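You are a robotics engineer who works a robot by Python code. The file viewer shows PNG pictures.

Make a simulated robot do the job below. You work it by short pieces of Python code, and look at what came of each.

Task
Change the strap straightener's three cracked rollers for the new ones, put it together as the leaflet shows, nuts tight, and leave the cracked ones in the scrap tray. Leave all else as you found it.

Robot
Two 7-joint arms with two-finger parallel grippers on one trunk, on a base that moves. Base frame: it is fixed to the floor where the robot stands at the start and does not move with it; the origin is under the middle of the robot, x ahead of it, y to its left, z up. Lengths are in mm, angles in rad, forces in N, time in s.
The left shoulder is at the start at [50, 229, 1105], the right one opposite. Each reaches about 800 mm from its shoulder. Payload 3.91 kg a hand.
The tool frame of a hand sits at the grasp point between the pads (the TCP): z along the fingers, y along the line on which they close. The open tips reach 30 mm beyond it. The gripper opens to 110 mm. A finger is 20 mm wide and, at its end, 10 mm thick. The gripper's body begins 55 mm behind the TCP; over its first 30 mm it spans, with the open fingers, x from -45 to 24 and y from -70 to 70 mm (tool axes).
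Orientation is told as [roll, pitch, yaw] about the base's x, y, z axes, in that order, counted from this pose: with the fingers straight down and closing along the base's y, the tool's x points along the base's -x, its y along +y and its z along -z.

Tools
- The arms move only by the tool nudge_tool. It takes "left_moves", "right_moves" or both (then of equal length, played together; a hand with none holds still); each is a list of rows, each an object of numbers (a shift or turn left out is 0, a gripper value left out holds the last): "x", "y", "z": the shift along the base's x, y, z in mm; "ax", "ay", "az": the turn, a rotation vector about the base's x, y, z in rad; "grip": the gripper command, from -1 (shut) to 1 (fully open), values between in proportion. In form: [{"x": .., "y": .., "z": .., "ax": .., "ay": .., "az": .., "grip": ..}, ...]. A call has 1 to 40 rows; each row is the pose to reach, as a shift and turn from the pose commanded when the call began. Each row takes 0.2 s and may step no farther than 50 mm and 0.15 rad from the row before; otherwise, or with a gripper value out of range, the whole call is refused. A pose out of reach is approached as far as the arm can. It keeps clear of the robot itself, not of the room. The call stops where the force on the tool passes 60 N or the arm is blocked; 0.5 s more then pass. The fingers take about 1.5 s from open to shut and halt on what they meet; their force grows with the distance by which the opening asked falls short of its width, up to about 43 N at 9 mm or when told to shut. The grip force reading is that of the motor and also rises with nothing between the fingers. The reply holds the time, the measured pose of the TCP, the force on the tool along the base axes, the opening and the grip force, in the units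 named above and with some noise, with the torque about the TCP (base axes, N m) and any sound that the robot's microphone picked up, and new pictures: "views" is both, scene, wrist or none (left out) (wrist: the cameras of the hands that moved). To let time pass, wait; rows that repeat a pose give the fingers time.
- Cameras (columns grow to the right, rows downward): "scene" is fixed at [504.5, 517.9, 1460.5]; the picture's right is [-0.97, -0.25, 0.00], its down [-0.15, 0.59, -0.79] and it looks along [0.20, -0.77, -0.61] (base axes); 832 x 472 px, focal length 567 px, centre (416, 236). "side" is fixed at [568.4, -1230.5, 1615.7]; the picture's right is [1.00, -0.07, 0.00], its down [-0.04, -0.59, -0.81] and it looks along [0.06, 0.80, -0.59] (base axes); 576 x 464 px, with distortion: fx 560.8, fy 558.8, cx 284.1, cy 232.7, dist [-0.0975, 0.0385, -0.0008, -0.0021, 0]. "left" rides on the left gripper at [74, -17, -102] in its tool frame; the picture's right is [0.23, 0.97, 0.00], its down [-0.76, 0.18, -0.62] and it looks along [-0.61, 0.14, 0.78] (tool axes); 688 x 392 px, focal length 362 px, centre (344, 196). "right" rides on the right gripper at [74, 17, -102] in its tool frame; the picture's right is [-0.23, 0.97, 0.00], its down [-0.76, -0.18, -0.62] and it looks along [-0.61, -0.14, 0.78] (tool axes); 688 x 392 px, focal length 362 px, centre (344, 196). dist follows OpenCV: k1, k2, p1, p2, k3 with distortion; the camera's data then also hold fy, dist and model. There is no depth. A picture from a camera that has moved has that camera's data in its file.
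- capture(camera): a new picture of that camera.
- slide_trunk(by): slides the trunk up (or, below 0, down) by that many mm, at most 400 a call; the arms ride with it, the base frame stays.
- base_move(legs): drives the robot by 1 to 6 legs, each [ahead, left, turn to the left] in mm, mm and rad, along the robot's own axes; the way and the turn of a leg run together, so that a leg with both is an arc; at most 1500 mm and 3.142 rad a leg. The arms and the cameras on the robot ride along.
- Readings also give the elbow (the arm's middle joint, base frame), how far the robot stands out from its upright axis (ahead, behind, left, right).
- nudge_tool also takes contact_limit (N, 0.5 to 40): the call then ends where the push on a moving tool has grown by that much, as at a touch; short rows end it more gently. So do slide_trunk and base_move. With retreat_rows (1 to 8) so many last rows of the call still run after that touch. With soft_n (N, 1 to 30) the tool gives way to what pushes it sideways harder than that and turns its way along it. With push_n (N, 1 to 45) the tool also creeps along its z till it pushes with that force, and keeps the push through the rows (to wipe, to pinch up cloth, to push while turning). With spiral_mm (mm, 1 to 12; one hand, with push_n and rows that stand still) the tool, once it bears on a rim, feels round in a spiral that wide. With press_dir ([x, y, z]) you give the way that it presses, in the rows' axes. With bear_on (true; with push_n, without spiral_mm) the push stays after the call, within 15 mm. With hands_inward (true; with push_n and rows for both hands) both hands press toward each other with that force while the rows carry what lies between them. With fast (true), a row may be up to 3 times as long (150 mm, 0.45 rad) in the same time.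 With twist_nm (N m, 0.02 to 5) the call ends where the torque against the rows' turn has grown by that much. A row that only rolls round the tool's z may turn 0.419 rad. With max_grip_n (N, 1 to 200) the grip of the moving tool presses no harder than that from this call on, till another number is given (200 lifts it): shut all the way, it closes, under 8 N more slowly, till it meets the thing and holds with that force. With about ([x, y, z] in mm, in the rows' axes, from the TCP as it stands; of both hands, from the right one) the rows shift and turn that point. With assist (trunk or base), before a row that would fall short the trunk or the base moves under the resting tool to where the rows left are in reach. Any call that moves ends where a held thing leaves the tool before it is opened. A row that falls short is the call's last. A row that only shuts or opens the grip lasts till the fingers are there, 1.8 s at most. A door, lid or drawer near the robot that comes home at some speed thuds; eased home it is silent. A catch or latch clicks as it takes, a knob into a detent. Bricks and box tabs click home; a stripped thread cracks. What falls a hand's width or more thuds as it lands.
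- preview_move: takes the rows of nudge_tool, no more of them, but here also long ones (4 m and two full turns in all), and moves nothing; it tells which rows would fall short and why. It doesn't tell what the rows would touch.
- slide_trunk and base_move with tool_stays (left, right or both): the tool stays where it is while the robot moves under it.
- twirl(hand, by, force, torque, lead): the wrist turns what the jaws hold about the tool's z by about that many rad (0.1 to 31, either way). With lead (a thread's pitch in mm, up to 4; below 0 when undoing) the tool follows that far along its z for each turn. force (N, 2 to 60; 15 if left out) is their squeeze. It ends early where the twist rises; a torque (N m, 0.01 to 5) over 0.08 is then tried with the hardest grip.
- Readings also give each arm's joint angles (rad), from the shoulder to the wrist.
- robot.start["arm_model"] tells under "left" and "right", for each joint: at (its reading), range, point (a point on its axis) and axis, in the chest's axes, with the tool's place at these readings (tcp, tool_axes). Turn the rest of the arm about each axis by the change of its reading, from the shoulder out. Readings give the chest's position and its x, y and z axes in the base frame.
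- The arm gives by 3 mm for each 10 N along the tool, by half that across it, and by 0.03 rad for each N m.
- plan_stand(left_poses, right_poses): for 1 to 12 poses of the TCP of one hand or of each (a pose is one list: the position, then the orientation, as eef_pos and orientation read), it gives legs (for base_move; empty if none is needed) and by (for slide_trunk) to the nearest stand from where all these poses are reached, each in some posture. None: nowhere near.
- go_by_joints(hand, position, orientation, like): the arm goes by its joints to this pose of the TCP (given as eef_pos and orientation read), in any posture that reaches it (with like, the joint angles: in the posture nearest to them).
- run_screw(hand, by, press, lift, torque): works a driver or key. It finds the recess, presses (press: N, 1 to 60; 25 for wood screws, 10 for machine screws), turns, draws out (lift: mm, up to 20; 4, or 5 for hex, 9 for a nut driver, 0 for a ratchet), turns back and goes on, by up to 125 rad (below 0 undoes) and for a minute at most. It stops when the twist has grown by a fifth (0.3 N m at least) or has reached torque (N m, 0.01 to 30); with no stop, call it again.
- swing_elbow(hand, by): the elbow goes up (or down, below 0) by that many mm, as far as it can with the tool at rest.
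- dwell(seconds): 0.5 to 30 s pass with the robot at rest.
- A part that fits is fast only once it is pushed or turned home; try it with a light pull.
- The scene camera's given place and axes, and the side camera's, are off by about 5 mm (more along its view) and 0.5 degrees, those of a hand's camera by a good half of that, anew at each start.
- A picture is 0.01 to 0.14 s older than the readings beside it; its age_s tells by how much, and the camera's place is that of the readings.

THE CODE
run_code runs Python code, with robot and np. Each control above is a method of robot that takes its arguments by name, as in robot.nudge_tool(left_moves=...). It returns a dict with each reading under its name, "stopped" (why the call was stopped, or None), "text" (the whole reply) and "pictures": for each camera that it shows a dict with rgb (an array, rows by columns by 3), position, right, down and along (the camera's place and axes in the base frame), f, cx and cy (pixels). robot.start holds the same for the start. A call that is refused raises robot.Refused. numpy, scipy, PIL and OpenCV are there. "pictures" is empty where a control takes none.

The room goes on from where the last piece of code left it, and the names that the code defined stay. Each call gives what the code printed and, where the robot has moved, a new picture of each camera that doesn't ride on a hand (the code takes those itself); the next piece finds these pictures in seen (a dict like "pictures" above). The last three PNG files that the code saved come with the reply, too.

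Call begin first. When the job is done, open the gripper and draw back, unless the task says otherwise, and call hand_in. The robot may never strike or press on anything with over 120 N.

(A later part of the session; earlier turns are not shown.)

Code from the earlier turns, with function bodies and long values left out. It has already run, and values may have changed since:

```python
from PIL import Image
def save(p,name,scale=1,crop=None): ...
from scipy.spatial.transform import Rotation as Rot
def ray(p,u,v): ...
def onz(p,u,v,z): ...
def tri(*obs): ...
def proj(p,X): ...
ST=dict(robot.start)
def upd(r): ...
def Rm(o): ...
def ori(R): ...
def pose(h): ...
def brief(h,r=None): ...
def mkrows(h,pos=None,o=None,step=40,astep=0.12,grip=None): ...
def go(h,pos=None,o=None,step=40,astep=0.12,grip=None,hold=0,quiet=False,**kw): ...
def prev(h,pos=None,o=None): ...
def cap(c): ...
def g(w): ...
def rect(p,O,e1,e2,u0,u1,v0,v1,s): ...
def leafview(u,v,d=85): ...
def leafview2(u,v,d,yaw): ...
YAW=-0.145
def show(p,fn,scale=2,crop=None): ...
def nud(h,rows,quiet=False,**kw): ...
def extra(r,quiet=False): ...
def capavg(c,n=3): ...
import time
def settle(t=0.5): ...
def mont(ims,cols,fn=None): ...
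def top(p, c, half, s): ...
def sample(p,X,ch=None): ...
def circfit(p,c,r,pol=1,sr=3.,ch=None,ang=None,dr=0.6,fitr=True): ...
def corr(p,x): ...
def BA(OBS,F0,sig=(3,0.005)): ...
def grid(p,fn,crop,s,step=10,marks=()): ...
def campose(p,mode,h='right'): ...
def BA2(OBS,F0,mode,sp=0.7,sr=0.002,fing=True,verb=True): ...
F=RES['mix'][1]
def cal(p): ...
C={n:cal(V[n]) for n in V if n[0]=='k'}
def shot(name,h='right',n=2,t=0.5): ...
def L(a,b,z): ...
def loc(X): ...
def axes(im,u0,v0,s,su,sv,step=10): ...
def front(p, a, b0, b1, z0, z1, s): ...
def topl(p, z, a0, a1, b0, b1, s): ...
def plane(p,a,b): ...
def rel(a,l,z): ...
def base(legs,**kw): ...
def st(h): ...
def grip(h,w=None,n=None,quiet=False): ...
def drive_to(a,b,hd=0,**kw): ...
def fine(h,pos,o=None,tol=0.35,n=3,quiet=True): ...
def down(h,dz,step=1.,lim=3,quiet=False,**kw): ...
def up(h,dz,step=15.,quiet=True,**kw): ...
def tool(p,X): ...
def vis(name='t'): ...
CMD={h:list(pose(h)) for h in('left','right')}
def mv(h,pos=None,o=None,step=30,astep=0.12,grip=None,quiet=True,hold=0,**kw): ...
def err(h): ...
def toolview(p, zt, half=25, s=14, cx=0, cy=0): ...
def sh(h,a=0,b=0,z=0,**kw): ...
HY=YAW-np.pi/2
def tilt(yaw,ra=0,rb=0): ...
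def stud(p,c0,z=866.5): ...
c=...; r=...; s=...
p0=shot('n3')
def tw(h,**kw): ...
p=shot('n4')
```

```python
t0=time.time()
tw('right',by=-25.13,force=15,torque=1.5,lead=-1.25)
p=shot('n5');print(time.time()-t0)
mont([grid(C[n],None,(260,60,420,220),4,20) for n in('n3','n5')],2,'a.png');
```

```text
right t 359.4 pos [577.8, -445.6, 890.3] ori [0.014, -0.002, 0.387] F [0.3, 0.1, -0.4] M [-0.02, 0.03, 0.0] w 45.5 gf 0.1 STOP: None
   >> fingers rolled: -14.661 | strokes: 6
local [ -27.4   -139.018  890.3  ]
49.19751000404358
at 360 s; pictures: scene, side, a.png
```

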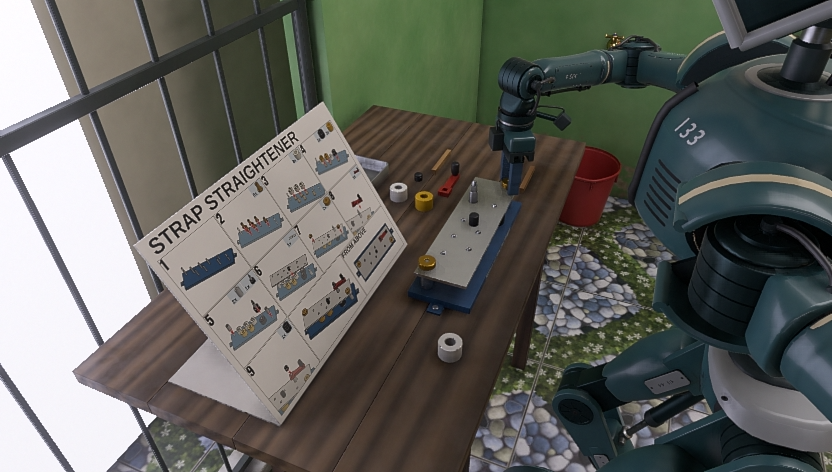

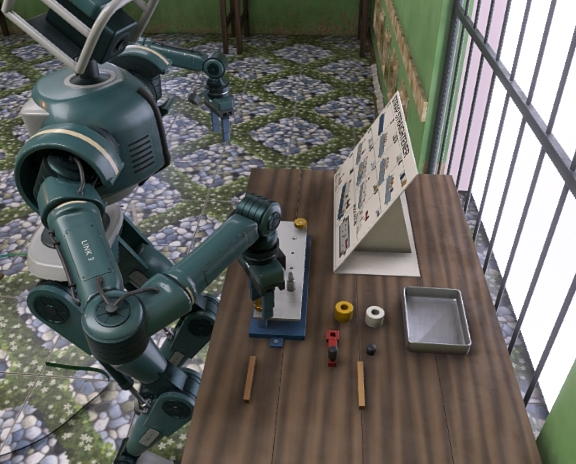

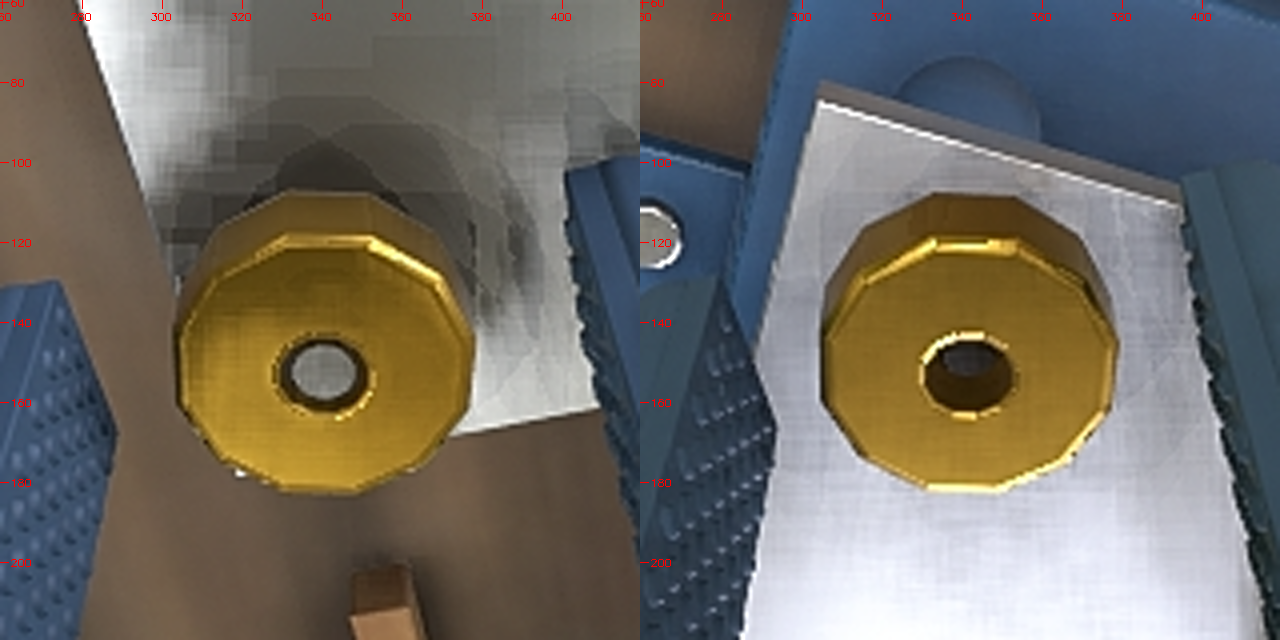

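```python
r=tw('right',by=-14.66,force=15,torque=1.5,lead=-1.25)
print([ (k,v) for k,v in r.items() if not k.startswith(('left','right','pict','text','chest','trunk','robot','stands'))])
p=shot('n6')
mont([grid(C[n],None,(260,60,420,220),4,20) for n in('n3','n6')],2,'a.png');
```

```text
right t 413.6 pos [577.2, -447.0, 895.8] ori [0.009, 0.002, 0.387] F [0.0, 1.3, -0.9] M [-0.02, -0.05, -0.02] w 28.5 gf 29.5 STOP: it has come off its thread and is still held
   >> fingers rolled: -9.425 | strokes: 6 | stopped: it has come off its thread and is still held
local [ -27.792 -140.49   895.8  ]
[('stopped', 'it has come off its thread and is still held'), ('time', 413.6), ('fingers rolled', -9.425), ('strokes', 6)]
at 414 s; pictures: scene, side, a.png
```

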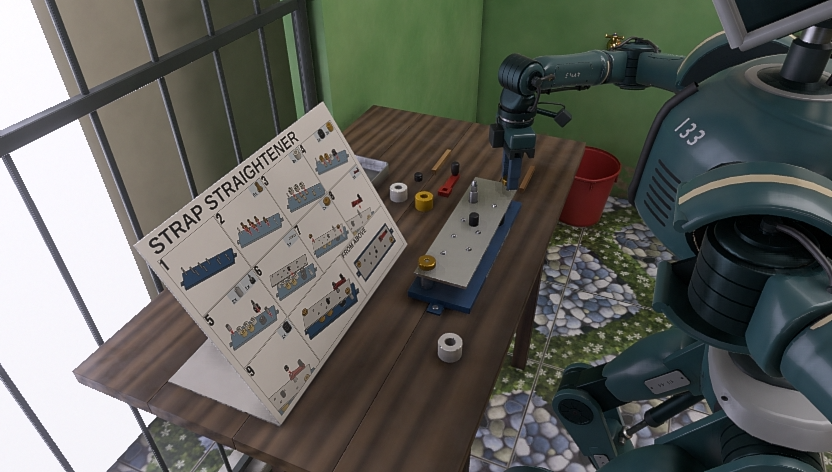

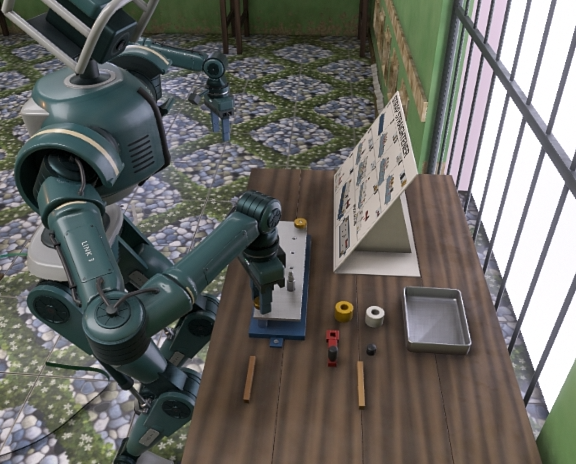

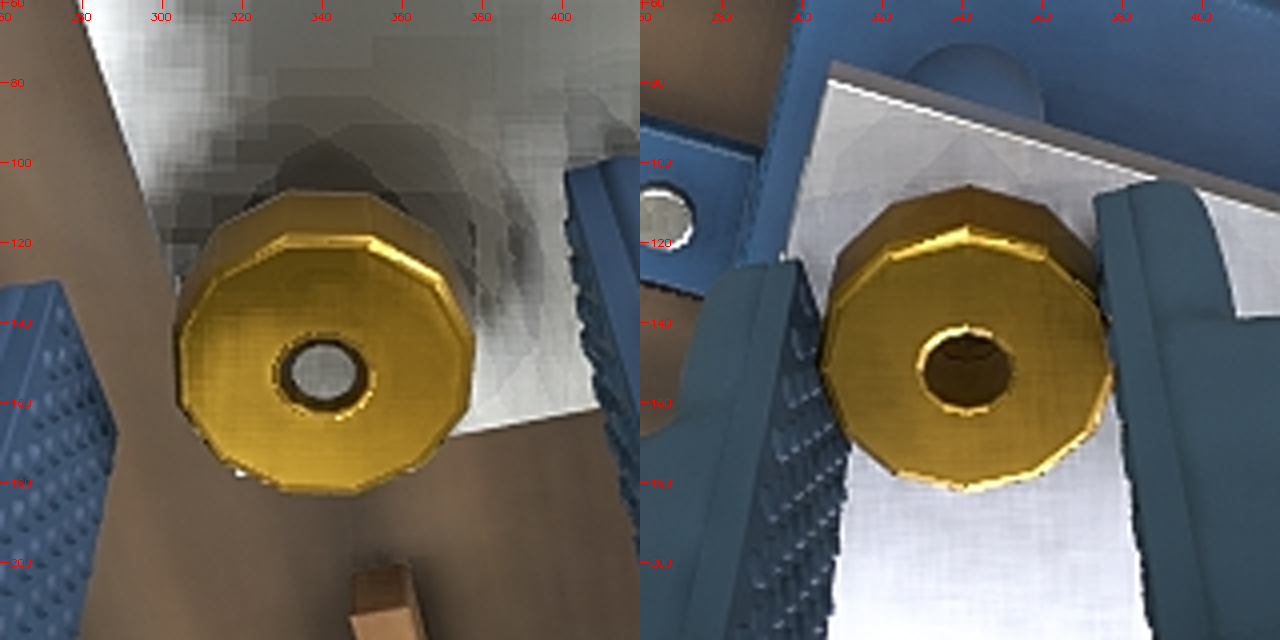

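```python
CMD['right']=[L(-27.3,-139.4,895.8),Rm([0,0,0.387])]
sh('right',z=12,step=1,contact_limit=8,quiet=False)
assert not ST['stopped']
sh('right',z=30,step=10)
p=shot('n7');print(err('right'))
mv('right',L(55,-205,930),[0,0,YAW]);mv('right',L(55,-205,845));settle();print(err('right'))
sh('right',z=-15,step=0.7,contact_limit=2.5,quiet=False);settle();print(ST['right_mean force'],loc(ST['right_eef_pos']))
p=shot('n8')
mont([grid(C[n],None,(260,20,420,220),4,20) for n in('n7','n8')],2,'a.png');
```

```text
right t 416.9 pos [579.7, -444.8, 908.8] ori [0.009, 0.001, 0.388] F [0.6, 0.2, -0.5] M [-0.01, -0.03, 0.01] w 28.5 gf 25.8 STOP: None
   >> right joints allow a turn about the tool's z of: [5.585, -0.349]
[ 0.656 -1.208 -0.3    7.955  4.327  0.995]
[ 0.398  0.396  2.3   11.751  4.348 -0.033]
right t 426.9 pos [650.5, -522.3, 833.3] ori [0.009, 0.006, -0.145] F [0.2, -0.5, -0.1] M [0.03, 0.01, 0.01] w 28.5 gf 25.7 STOP: stopped in row 22 (right hand): the force on the tool changed by as much as was asked; the commanded pose now lies on the row's line, as far along as the tool got
   >> right joints allow a turn about the tool's z of: [5.76, -0.524] | stopped in row 22 (right hand): the force on the tool changed by as much as was asked; the commanded pose now lies on the row's line, as far along as the tool got
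[0.32, 0.01, 0.22] [  55.619 -204.409  833.3  ]
at 428 s; pictures: scene, side, a.png
```

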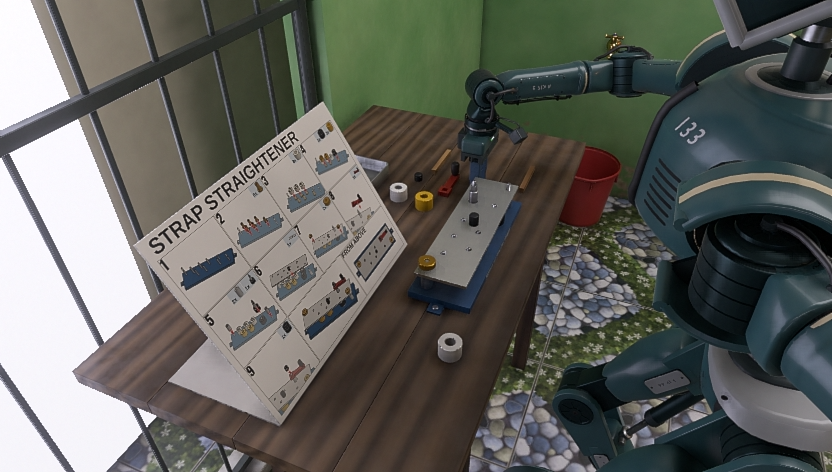

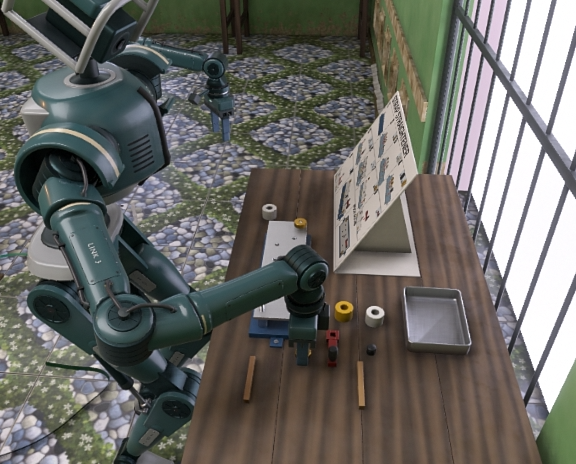

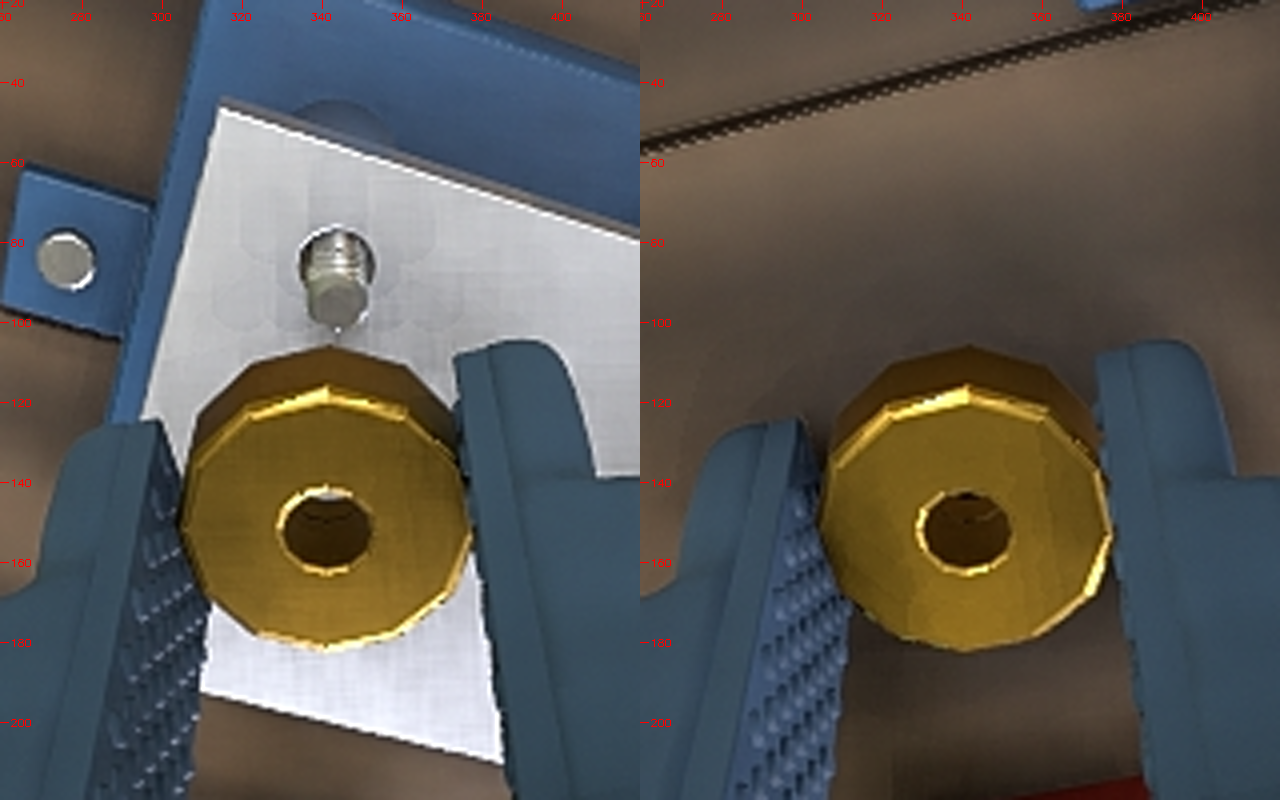

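```python
def sync(h,amp=12):
    E=[];p0=CMD[h][0].copy()
    for d in [(0,0,amp),(amp,0,amp),(0,amp,amp),(-amp,0,amp),(0,-amp,amp),(0,0,0)]:
        mv(h,p0+d);settle();E.append(err(h))
    m=np.mean(E,0);print('sync',m,np.std(E,0))
    CMD[h][0]=CMD[h][0]+m[:3];CMD[h][1]=Rot.from_rotvec(m[3:]/1000).as_matrix()@CMD[h][1]
grip('right',44);NBT=L(55.3,-204.7,833.3)
sh('right',z=50,step=10);p=shot('n9');save(p,'b.png',1.5);sh('right',z=80)
mv('right',L(20,60,960),grip=g(50));sync('right')
mv('right',L(32.5,142.5,930),[0,0,YAW-0.8])
mv('right',L(32.5,142.5,900),step=10);mv('right',L(32.5,142.5,886),step=4,contact_limit=5)
for yw in (YAW-0.8,YAW-0.8-np.pi/2,YAW-0.8):
    mv('right',None,[0,0,yw],astep=0.15)
    p=shot('t',n=1);c,r,s=stud(p,F['NA']);print(round(yw,2),loc(c),round(r,2),'tool',tool(p,c),'tcp',loc(p['tcp']),ori(p['R'])[:2]*1000)
Image.fromarray(toolview(p,p['tcp'][2]-866.5,30,12)).save('a.png');st('right')
```

```text
right t 428.5 pos [650.4, -522.4, 833.3] ori [0.009, 0.006, -0.146] F [0.8, -0.4, -0.8] M [0.01, 0.0, 0.03] w 44.4 gf 0.1 STOP: None
   >> right joints allow a turn about the tool's z of: [5.76, -0.524]
sync [ 0.64   0.653 -1.4    9.774  4.632 -0.86 ] [0.678 0.528 0.597 0.001 0.002 0.373]
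-0.95 [ 32.589 141.529 866.5  ] 3.15 tool [-0.392 -1.324 21.397] tcp [ 33.23  142.699 887.9  ] [2.236 0.231]
-2.52 [ 32.049 141.158 866.5  ] 3.2 tool [-0.916  0.685 19.399] tcp [ 32.284 142.258 885.9  ] [-3.082 -0.969]
-0.95 [ 32.028 141.394 866.5  ] 3.15 tool [-1.308 -1.029 21.604] tcp [ 31.857 143.105 888.1  ] [-2.104 -1.62 ]
right tcp [ 31.857 143.105 888.1  ] elbow [ -55.708 -145.173 1069.1  ] out [499.0, 295.0, 558.0, 301.0] [1.379, 0.115, -1.487, 1.471, -1.768, 1.613, -1.002]
at 451 s; pictures: scene, side, b.png, a.png
```

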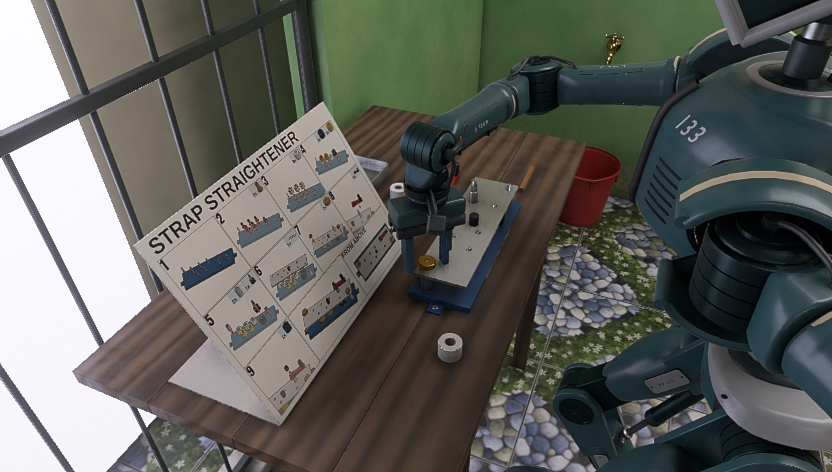

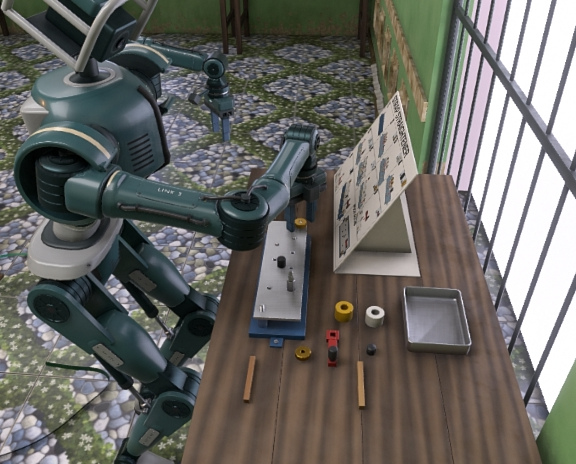

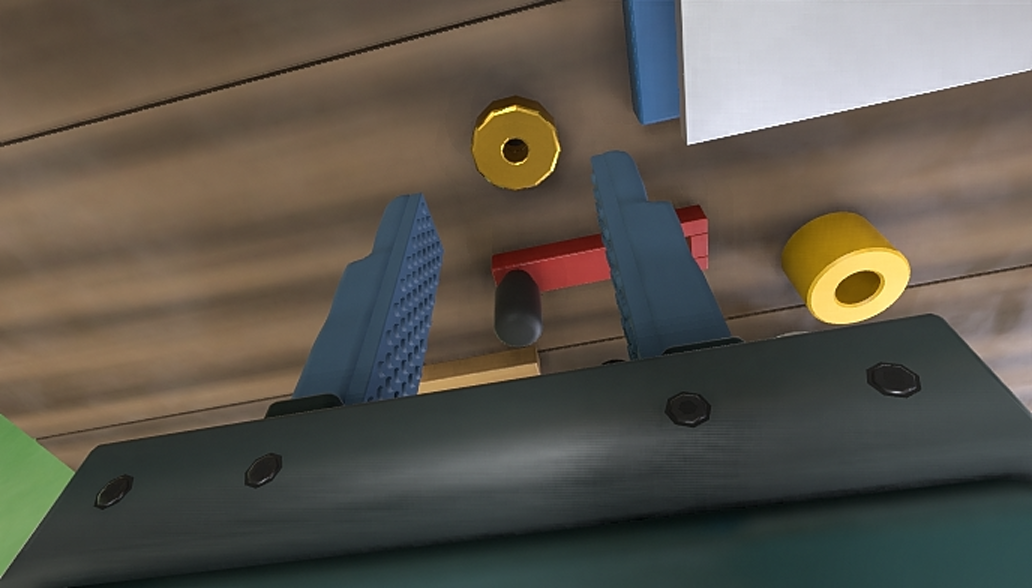

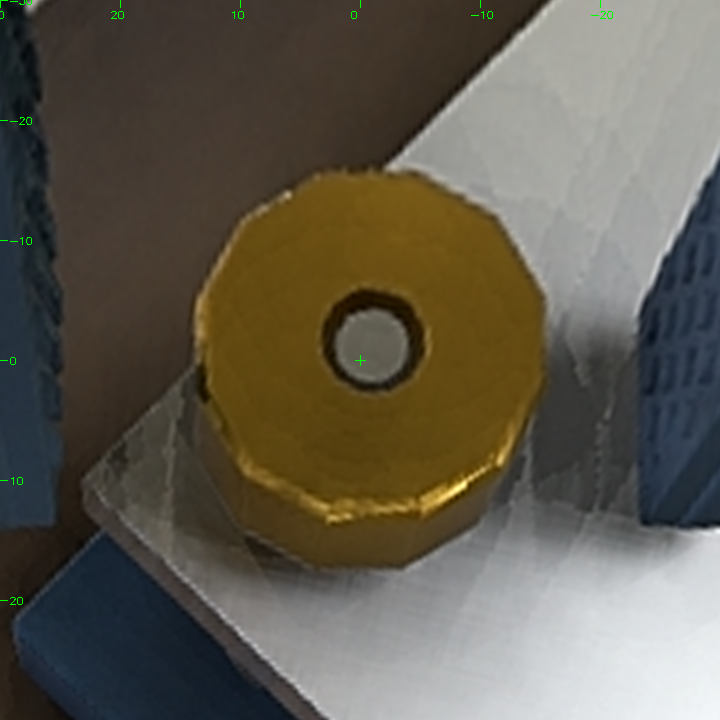

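```python
mv('right',L(32.3,141.1,885));p=shot('m1');c,r,s=stud(p,F['NA']);print(tool(p,c),loc(p['tcp']))
tot=0
for i in range(2):
    r=tw('right',by=-14.66,force=20,torque=1.5,lead=-1.25);tot+=r['fingers rolled']
    if r['stopped']: break
p=shot('m2');print(tot)
mont([grid(C[n],None,(260,60,420,220),4,20) for n in('m1','m2')],2,'a.png');
```

```text
[ 0.685 -0.301 19.   ] [ 32.954 140.435 885.5  ]
right t 521.3 pos [677.7, -175.4, 889.3] ori [0.011, -0.012, -1.984] F [-0.2, -0.1, -0.5] M [-0.03, -0.04, 0.01] w 44.4 gf 0.0 STOP: None
   >> fingers rolled: -14.661 | strokes: 7
local [ 32.409 142.781 889.3  ]
right t 591.5 pos [676.8, -178.1, 893.6] ori [0.004, -0.021, -0.898] F [1.0, 0.0, 0.5] M [-0.04, 0.03, 0.01] w 43.9 gf 0.1 STOP: None
   >> fingers rolled: -13.666 | strokes: 7
local [ 31.909 139.98  893.6  ]
-28.326999999999998
at 592 s; pictures: scene, side, a.png
```

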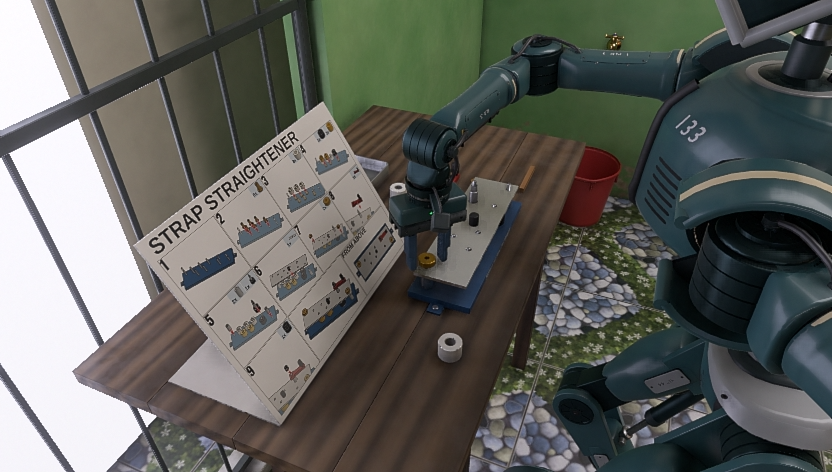

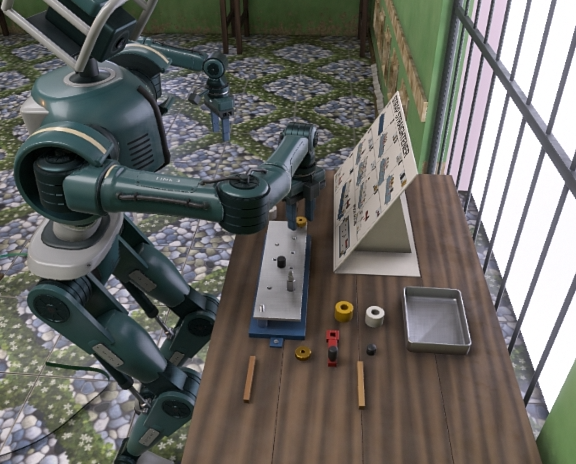

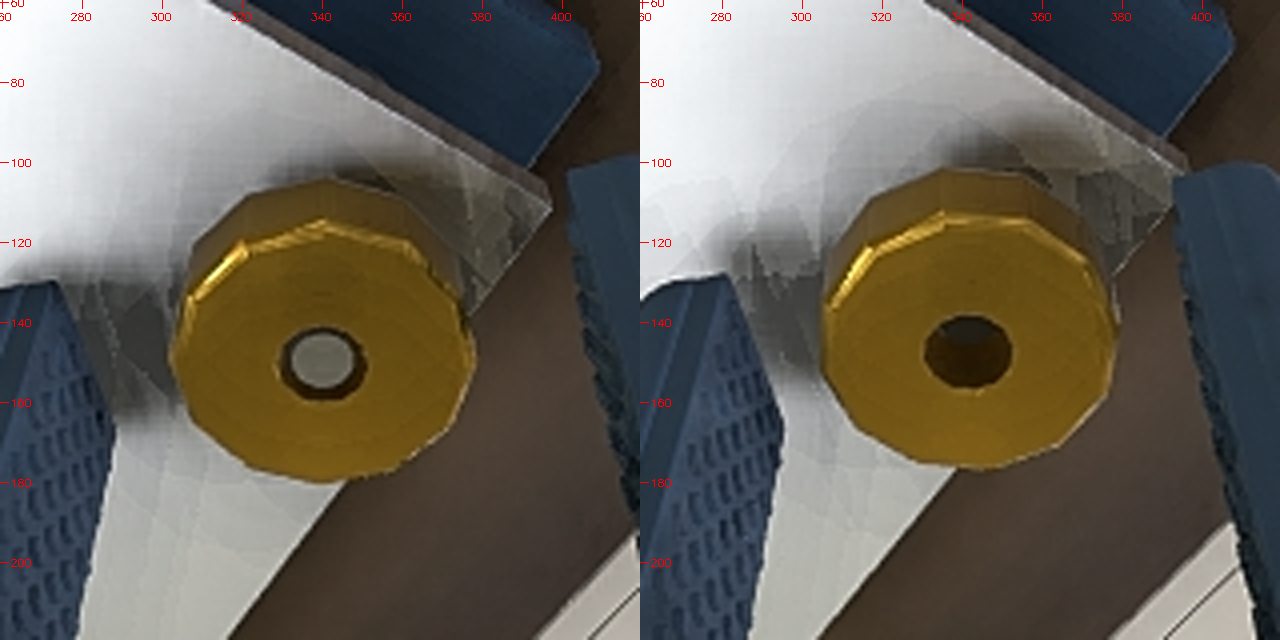

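```python
def resync(h): settle();CMD[h]=list(pose(h))
resync('right');mv('right',L(32.3,141.3,891),[0,0,-0.9]);p=shot('t');c,r,s=circfit(p,L(32.3,141.3,872),4.4,1,sr=3);print(tool(p,c),r,loc(p['tcp']),p['ori'])
r=tw('right',by=-8,force=20,torque=1.5,lead=-1.25)
p=shot('m3');grid(p,'a.png',(260,60,420,220),4,20);
```

```text
[-0.652 -1.552 17.008] 4.047805931365334 [ 32.508 142.796 889.   ] [-0.004 -0.004 -0.898]
right t 625.4 pos [677.3, -176.6, 896.4] ori [-0.008, 0.008, 0.672] F [-1.0, -0.2, -1.1] M [0.03, 0.02, 0.01] w 29.0 gf 20.5 STOP: it has come off its thread and is still held
   >> fingers rolled: -7.854 | strokes: 4 | stopped: it has come off its thread and is still held
local [ 32.187 141.536 896.4  ]
at 626 s; pictures: scene, side, a.png
```

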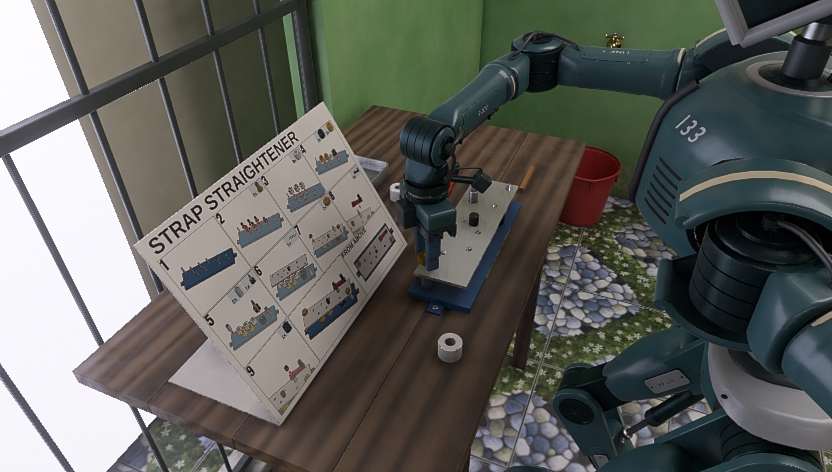

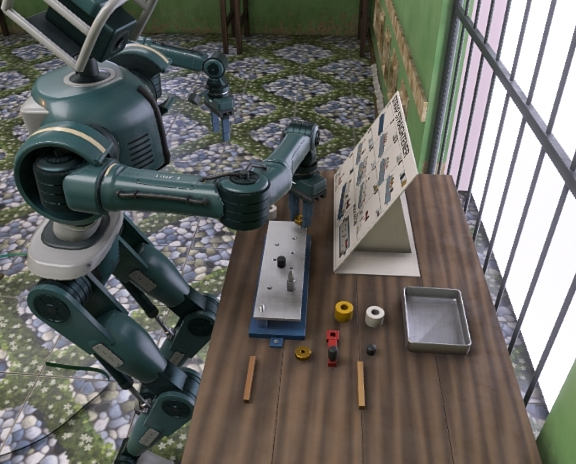

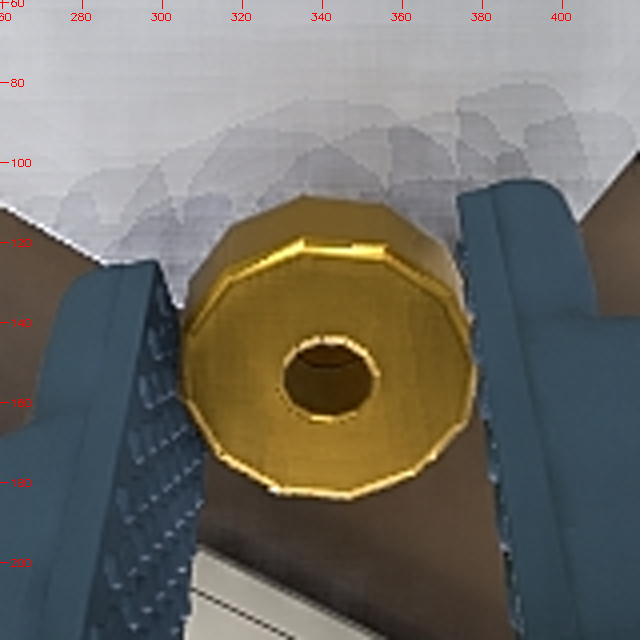

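```python
resync('right')
sh('right',z=12,step=1,contact_limit=8,quiet=False)
assert not ST['stopped']
sh('right',z=30,step=10)
mv('right',L(25,240,930),[0,0,YAW]);sync('right');mv('right',L(25,240,845),[0,0,YAW]);settle();print(err('right'))
sh('right',z=-15,step=0.7,contact_limit=2.5,quiet=False);settle();print(ST['right_mean force'],loc(ST['right_eef_pos']))
```

```text
right t 629.2 pos [676.3, -176.3, 908.2] ori [-0.005, 0.009, 0.673] F [-0.4, -0.5, -1.0] M [-0.01, 0.05, 0.02] w 29.0 gf 25.8 STOP: None
   >> right joints allow a turn about the tool's z of: [5.585, -0.349]
sync [ 0.268 -1.036  0.633 -0.848  1.131  6.   ] [0.849 0.359 0.767 0.    0.    0.   ]
[ 0.584  1.831 -3.    -0.697  2.125 -2.999]
right t 645.1 pos [682.9, -75.9, 831.4] ori [-0.001, 0.002, -0.148] F [0.6, -0.3, 0.4] M [-0.01, -0.04, 0.03] w 29.0 gf 25.7 STOP: stopped in row 22 (right hand): the force on the tool changed by as much as was asked; the commanded pose now lies on the row's line, as far along as the tool got
   >> right joints allow a turn about the tool's z of: [4.887, -1.047] | stopped in row 22 (right hand): the force on the tool changed by as much as was asked; the commanded pose now lies on the row's line, as far along as the tool got
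[0.31, -0.1, -0.08] [ 21.807 241.687 831.9  ]
at 646 s; pictures: scene, side
```

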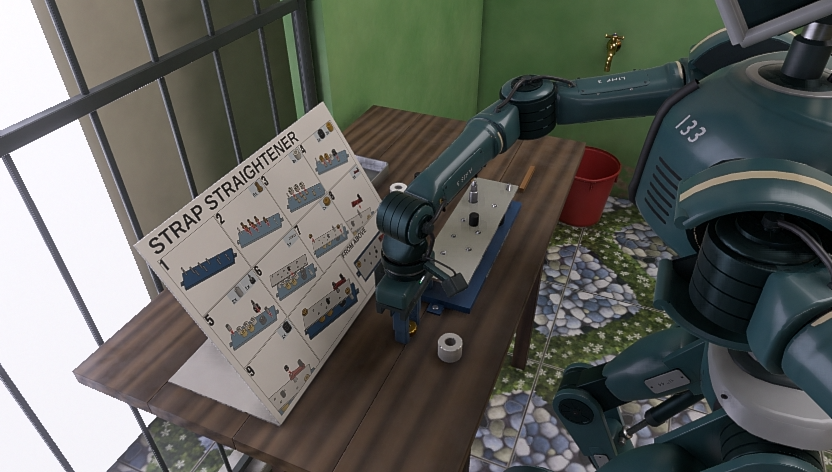

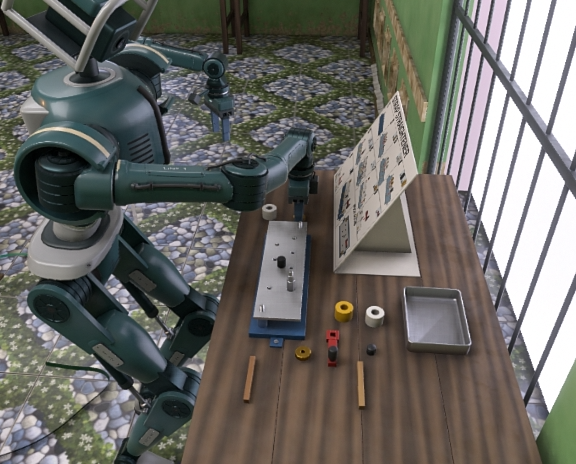

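```python
grip('right',44);NAT=L(23,241,832)
sh('right',z=50,step=10);p=shot('m4');c,r,s=circfit(p,L(23,241,813.5),4.4,1,sr=5);print(loc(c),r,s);sh('right',z=90)
mv('right',L(50,-100,1000),[0,0,YAW-0.8]);mv('right',L(60,-260,1000),[0,0,HY],grip=g(110))
p=shot('r1');Image.fromarray(topl(p,810,280,-150,-140,-420,3)).save('a.png');save(p,'b.png',2)
```

```text
right t 646.1 pos [681.7, -76.1, 831.9] ori [0.0, 0.002, -0.148] F [-0.3, 0.2, -0.9] M [-0.02, 0.01, -0.01] w 43.8 gf 0.0 STOP: None
   >> right joints allow a turn about the tool's z of: [4.887, -1.047]
[ 23.504 242.053 813.5  ] 4.073668301364171 10.509569387116386
at 655 s; pictures: scene, side, a.png, b.png
```

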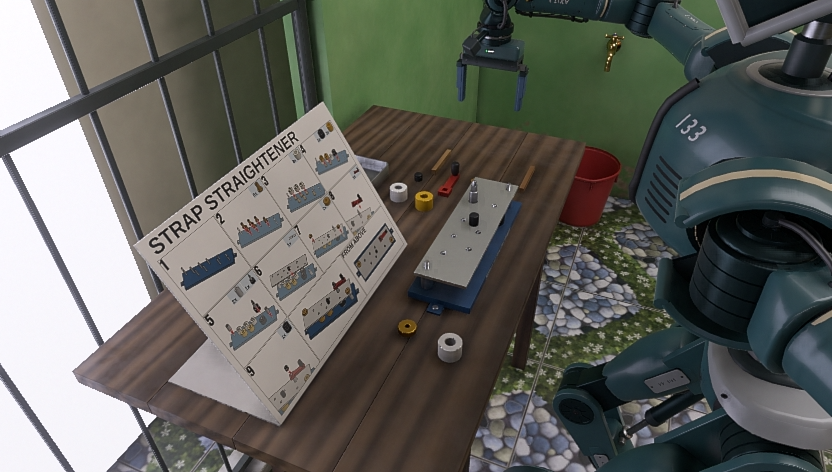

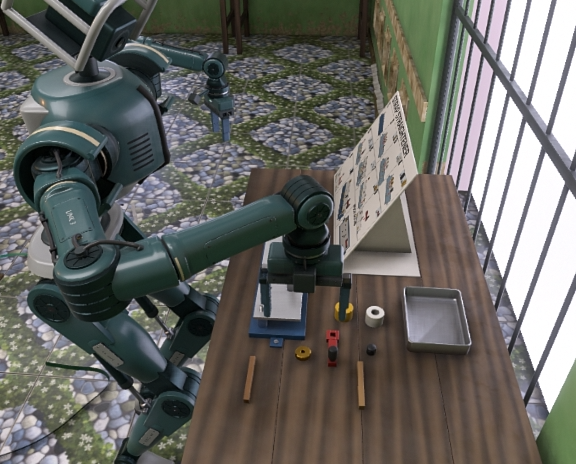

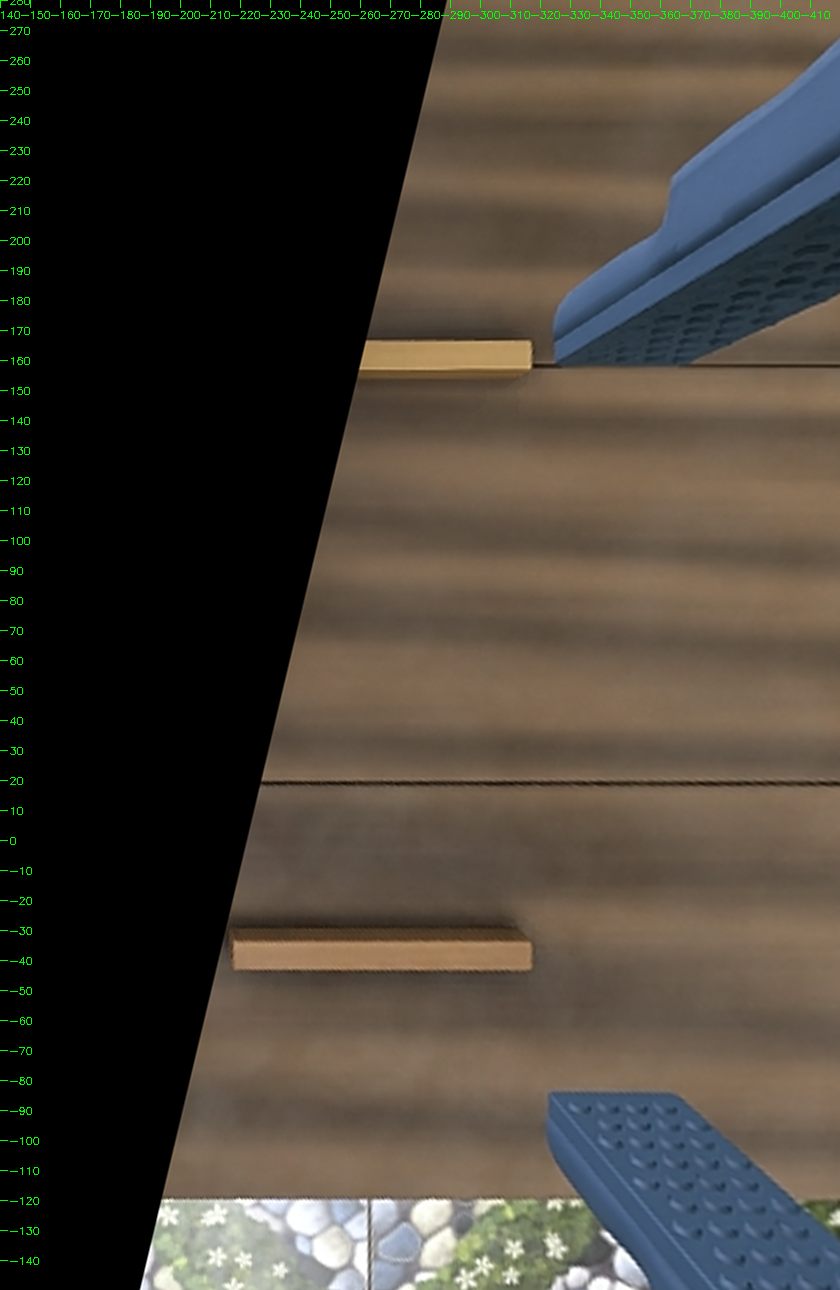

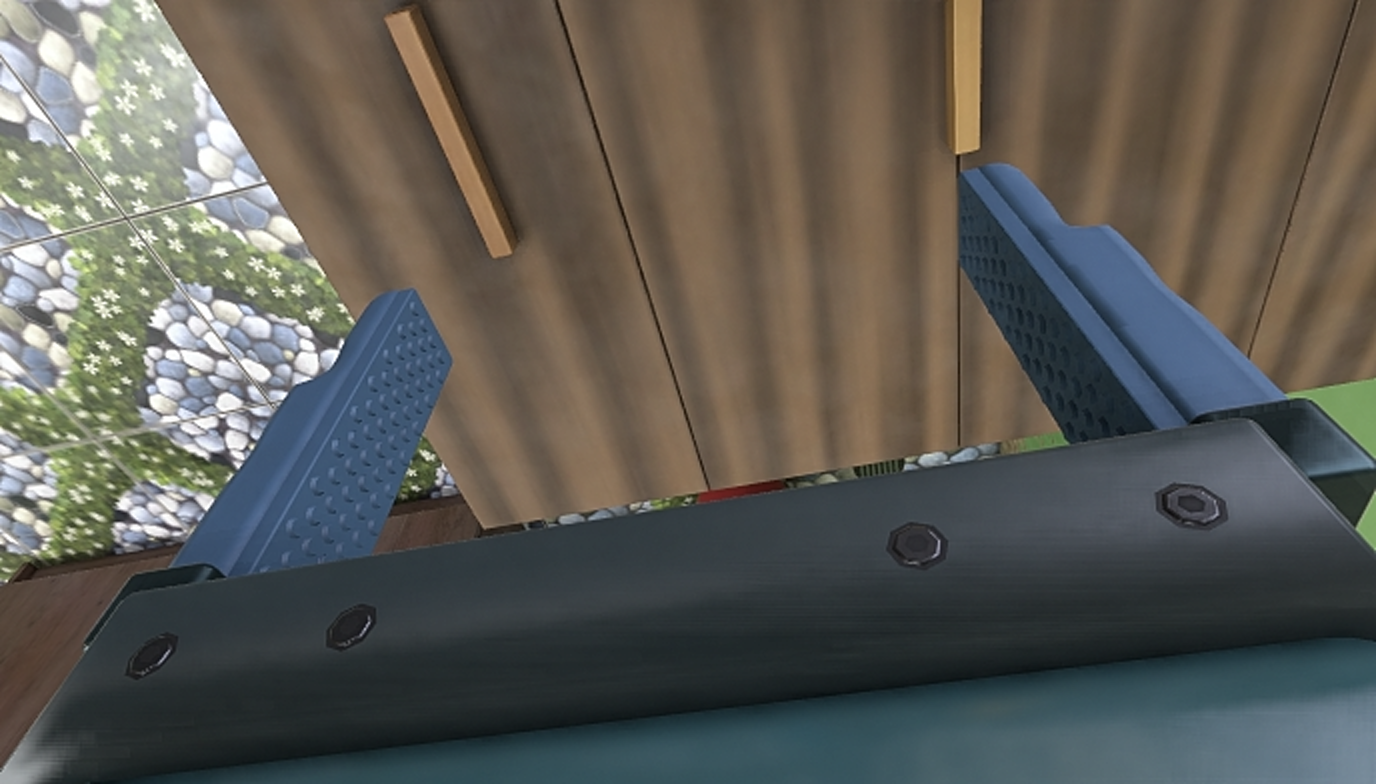

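```python
def holes(p,keys,off=(0,0,0),z=None,verb=True,sr=2.5):
    out={}
    for k in keys:
        c0=F[k]+np.array(off);
        if z is not None: c0[2]=z
        uv=proj(p,c0)
        if not(10<uv[0]<678 and 10<uv[1]<230): continue
        c,r,s=circfit(p,c0,5.05,1,sr=sr);out[k]=c
        if verb: print('  ',k,loc(c),round(r,2),round(s,1),'tool',tool(p,c))
    return out
mv('right',L(2,-1,970),[0,0,YAW],grip=g(36));p=shot('p0');holes(p,['K','W3','Y2','W2','W1','Y1'])
mv('right',L(2,-1,910),step=15);p=shot('p1');holes(p,['K','W3','Y2','W2','W1','Y1']);print(loc(p['tcp']),ori(p['R']))
Image.fromarray(toolview(p,p['tcp'][2]-874,25,14)).save('a.png');save(p,'b.png',2)
ob=[]
for n in ('k2','k4','k5','k6','k7','k8','p0','p1'):
    pass
mont([topl(C[n],874,22,-18,20,-20,8) for n in ('k2','k3','k5','k6','k7','k8','p0','p1')],4,'c.png');
```

```text
K [-18.86  -74.385 852.025] 5.03 12.4 tool [ 16.123 -73.834 116.336]
   W3 [ 21.367  -7.951 852.11 ] 4.92 9.0 tool [-23.908  -7.281 116.22 ]
   Y2 [-15.957  18.04  852.004] 4.95 13.1 tool [ 13.492  18.6   116.452]
   W2 [ 21.218  44.232 852.086] 5.0 11.1 tool [-23.604  44.901 116.303]
   W1 [ 21.166  96.513 851.957] 5.06 9.9 tool [-23.398  97.181 116.489]
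   Y1 [-15.909  70.379 851.659] 4.95 11.4 tool [ 13.599  70.938 116.855]
   K [-18.956 -74.399 852.025] 5.06 11.8 tool [ 19.504 -72.15   57.341]
   W3 [ 21.521  -7.596 852.11 ] 5.0 5.5 tool [-20.724  -5.197  57.234]
   Y2 [-15.889  18.536 852.004] 4.93 12.4 tool [16.782 20.795 57.46 ]
   W2 [ 21.463  44.789 852.086] 5.1 10.8 tool [-20.472  47.187  57.317]
   W1 [ 21.488  97.227 851.957] 5.19 9.3 tool [-20.303  99.625  57.506]
   Y1 [-15.622  70.984 851.659] 4.99 10.4 tool [16.709 73.244 57.864]
[  0.955  -2.387 909.4  ] [ 0.001  0.002 -0.149]
at 661 s; pictures: scene, side, a.png, b.png, c.png
```

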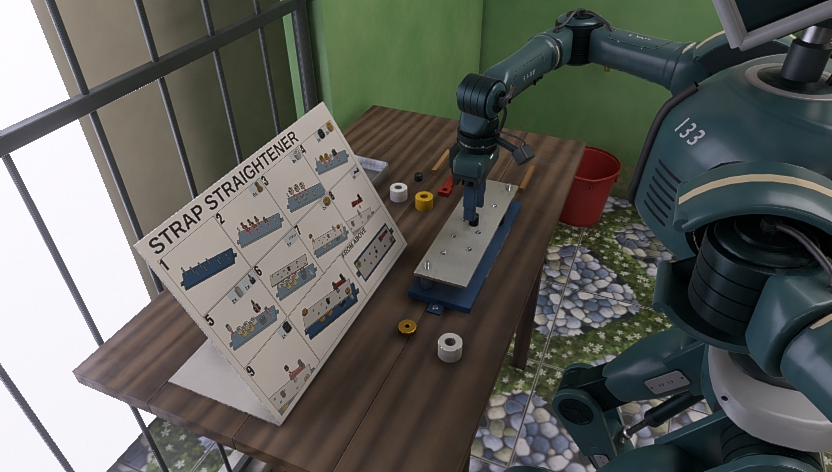

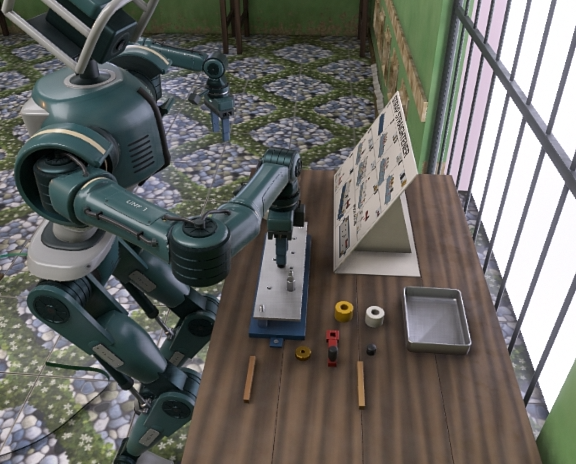

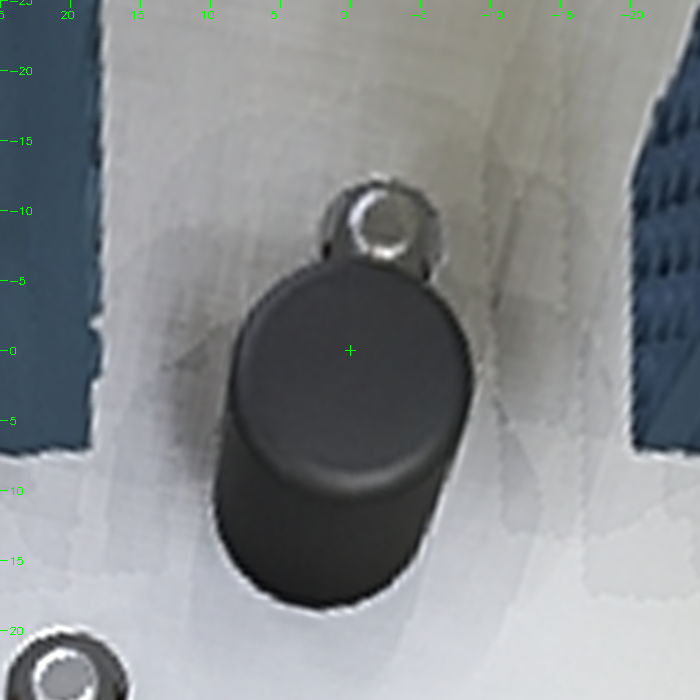

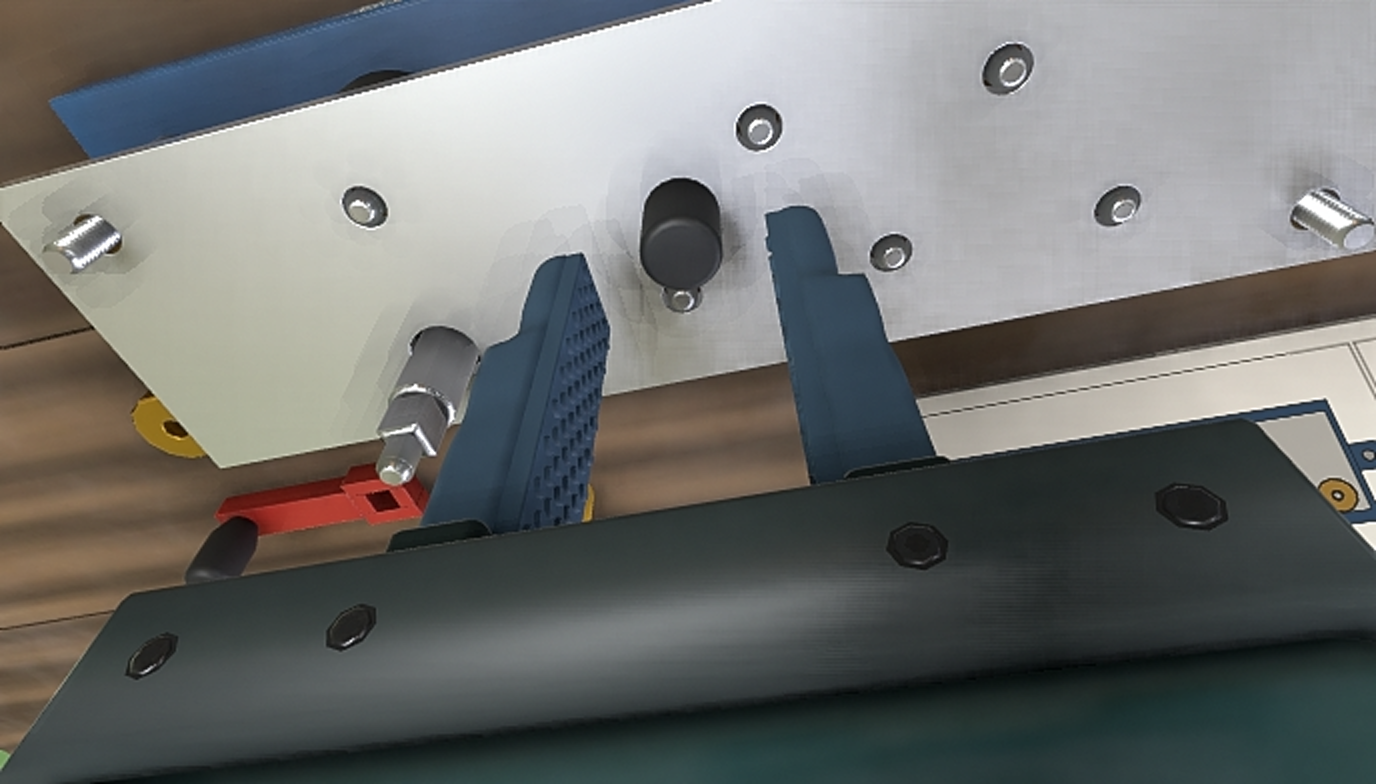

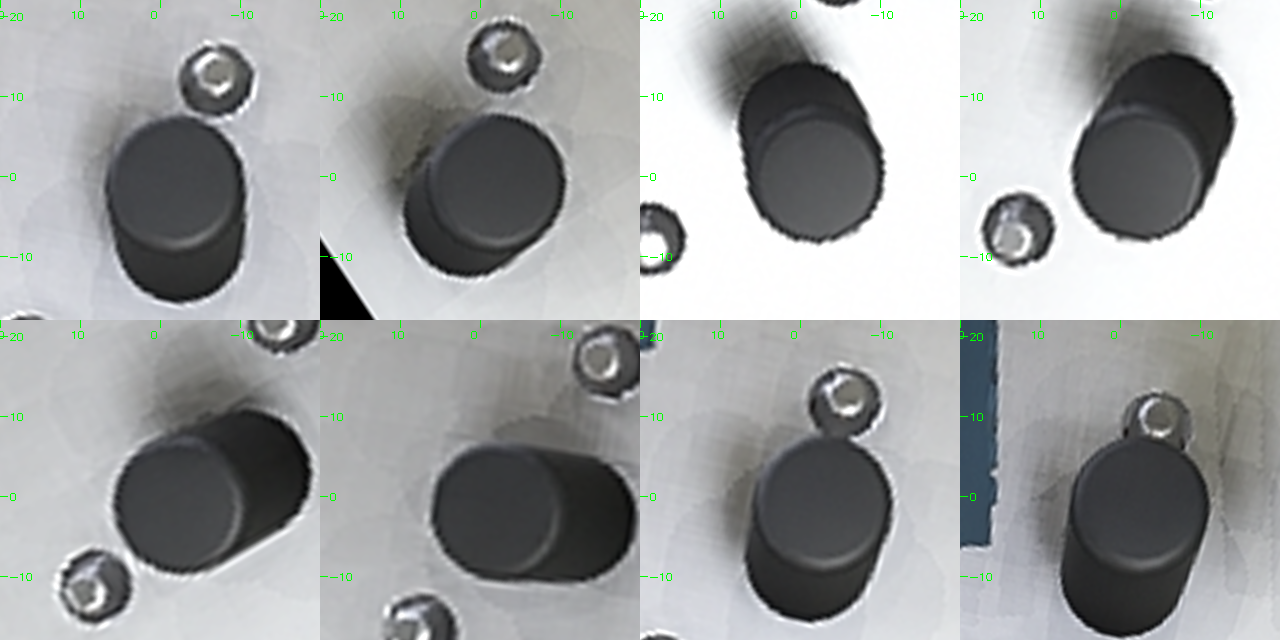

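```python
mv('right',L(1.0,-1,887),step=4,contact_limit=5,grip=g(30));p=shot('p2');print(loc(p['tcp']),ori(p['R']))
c,r,s=circfit(p,L(-0.7,-2.3,872.5),8.5,1,sr=3,ang=(YAW-1.7,YAW+1.7));print('knob',tool(p,c),r)
Image.fromarray(toolview(p,p['tcp'][2]-873,25,14)).save('a.png')
```

```text
[  0.33   -1.569 885.9  ] [ 0.     0.002 -0.148]
knob [ 0.087 -1.333 13.4  ] 9.024284471028405
at 663 s; pictures: scene, side, a.png
```

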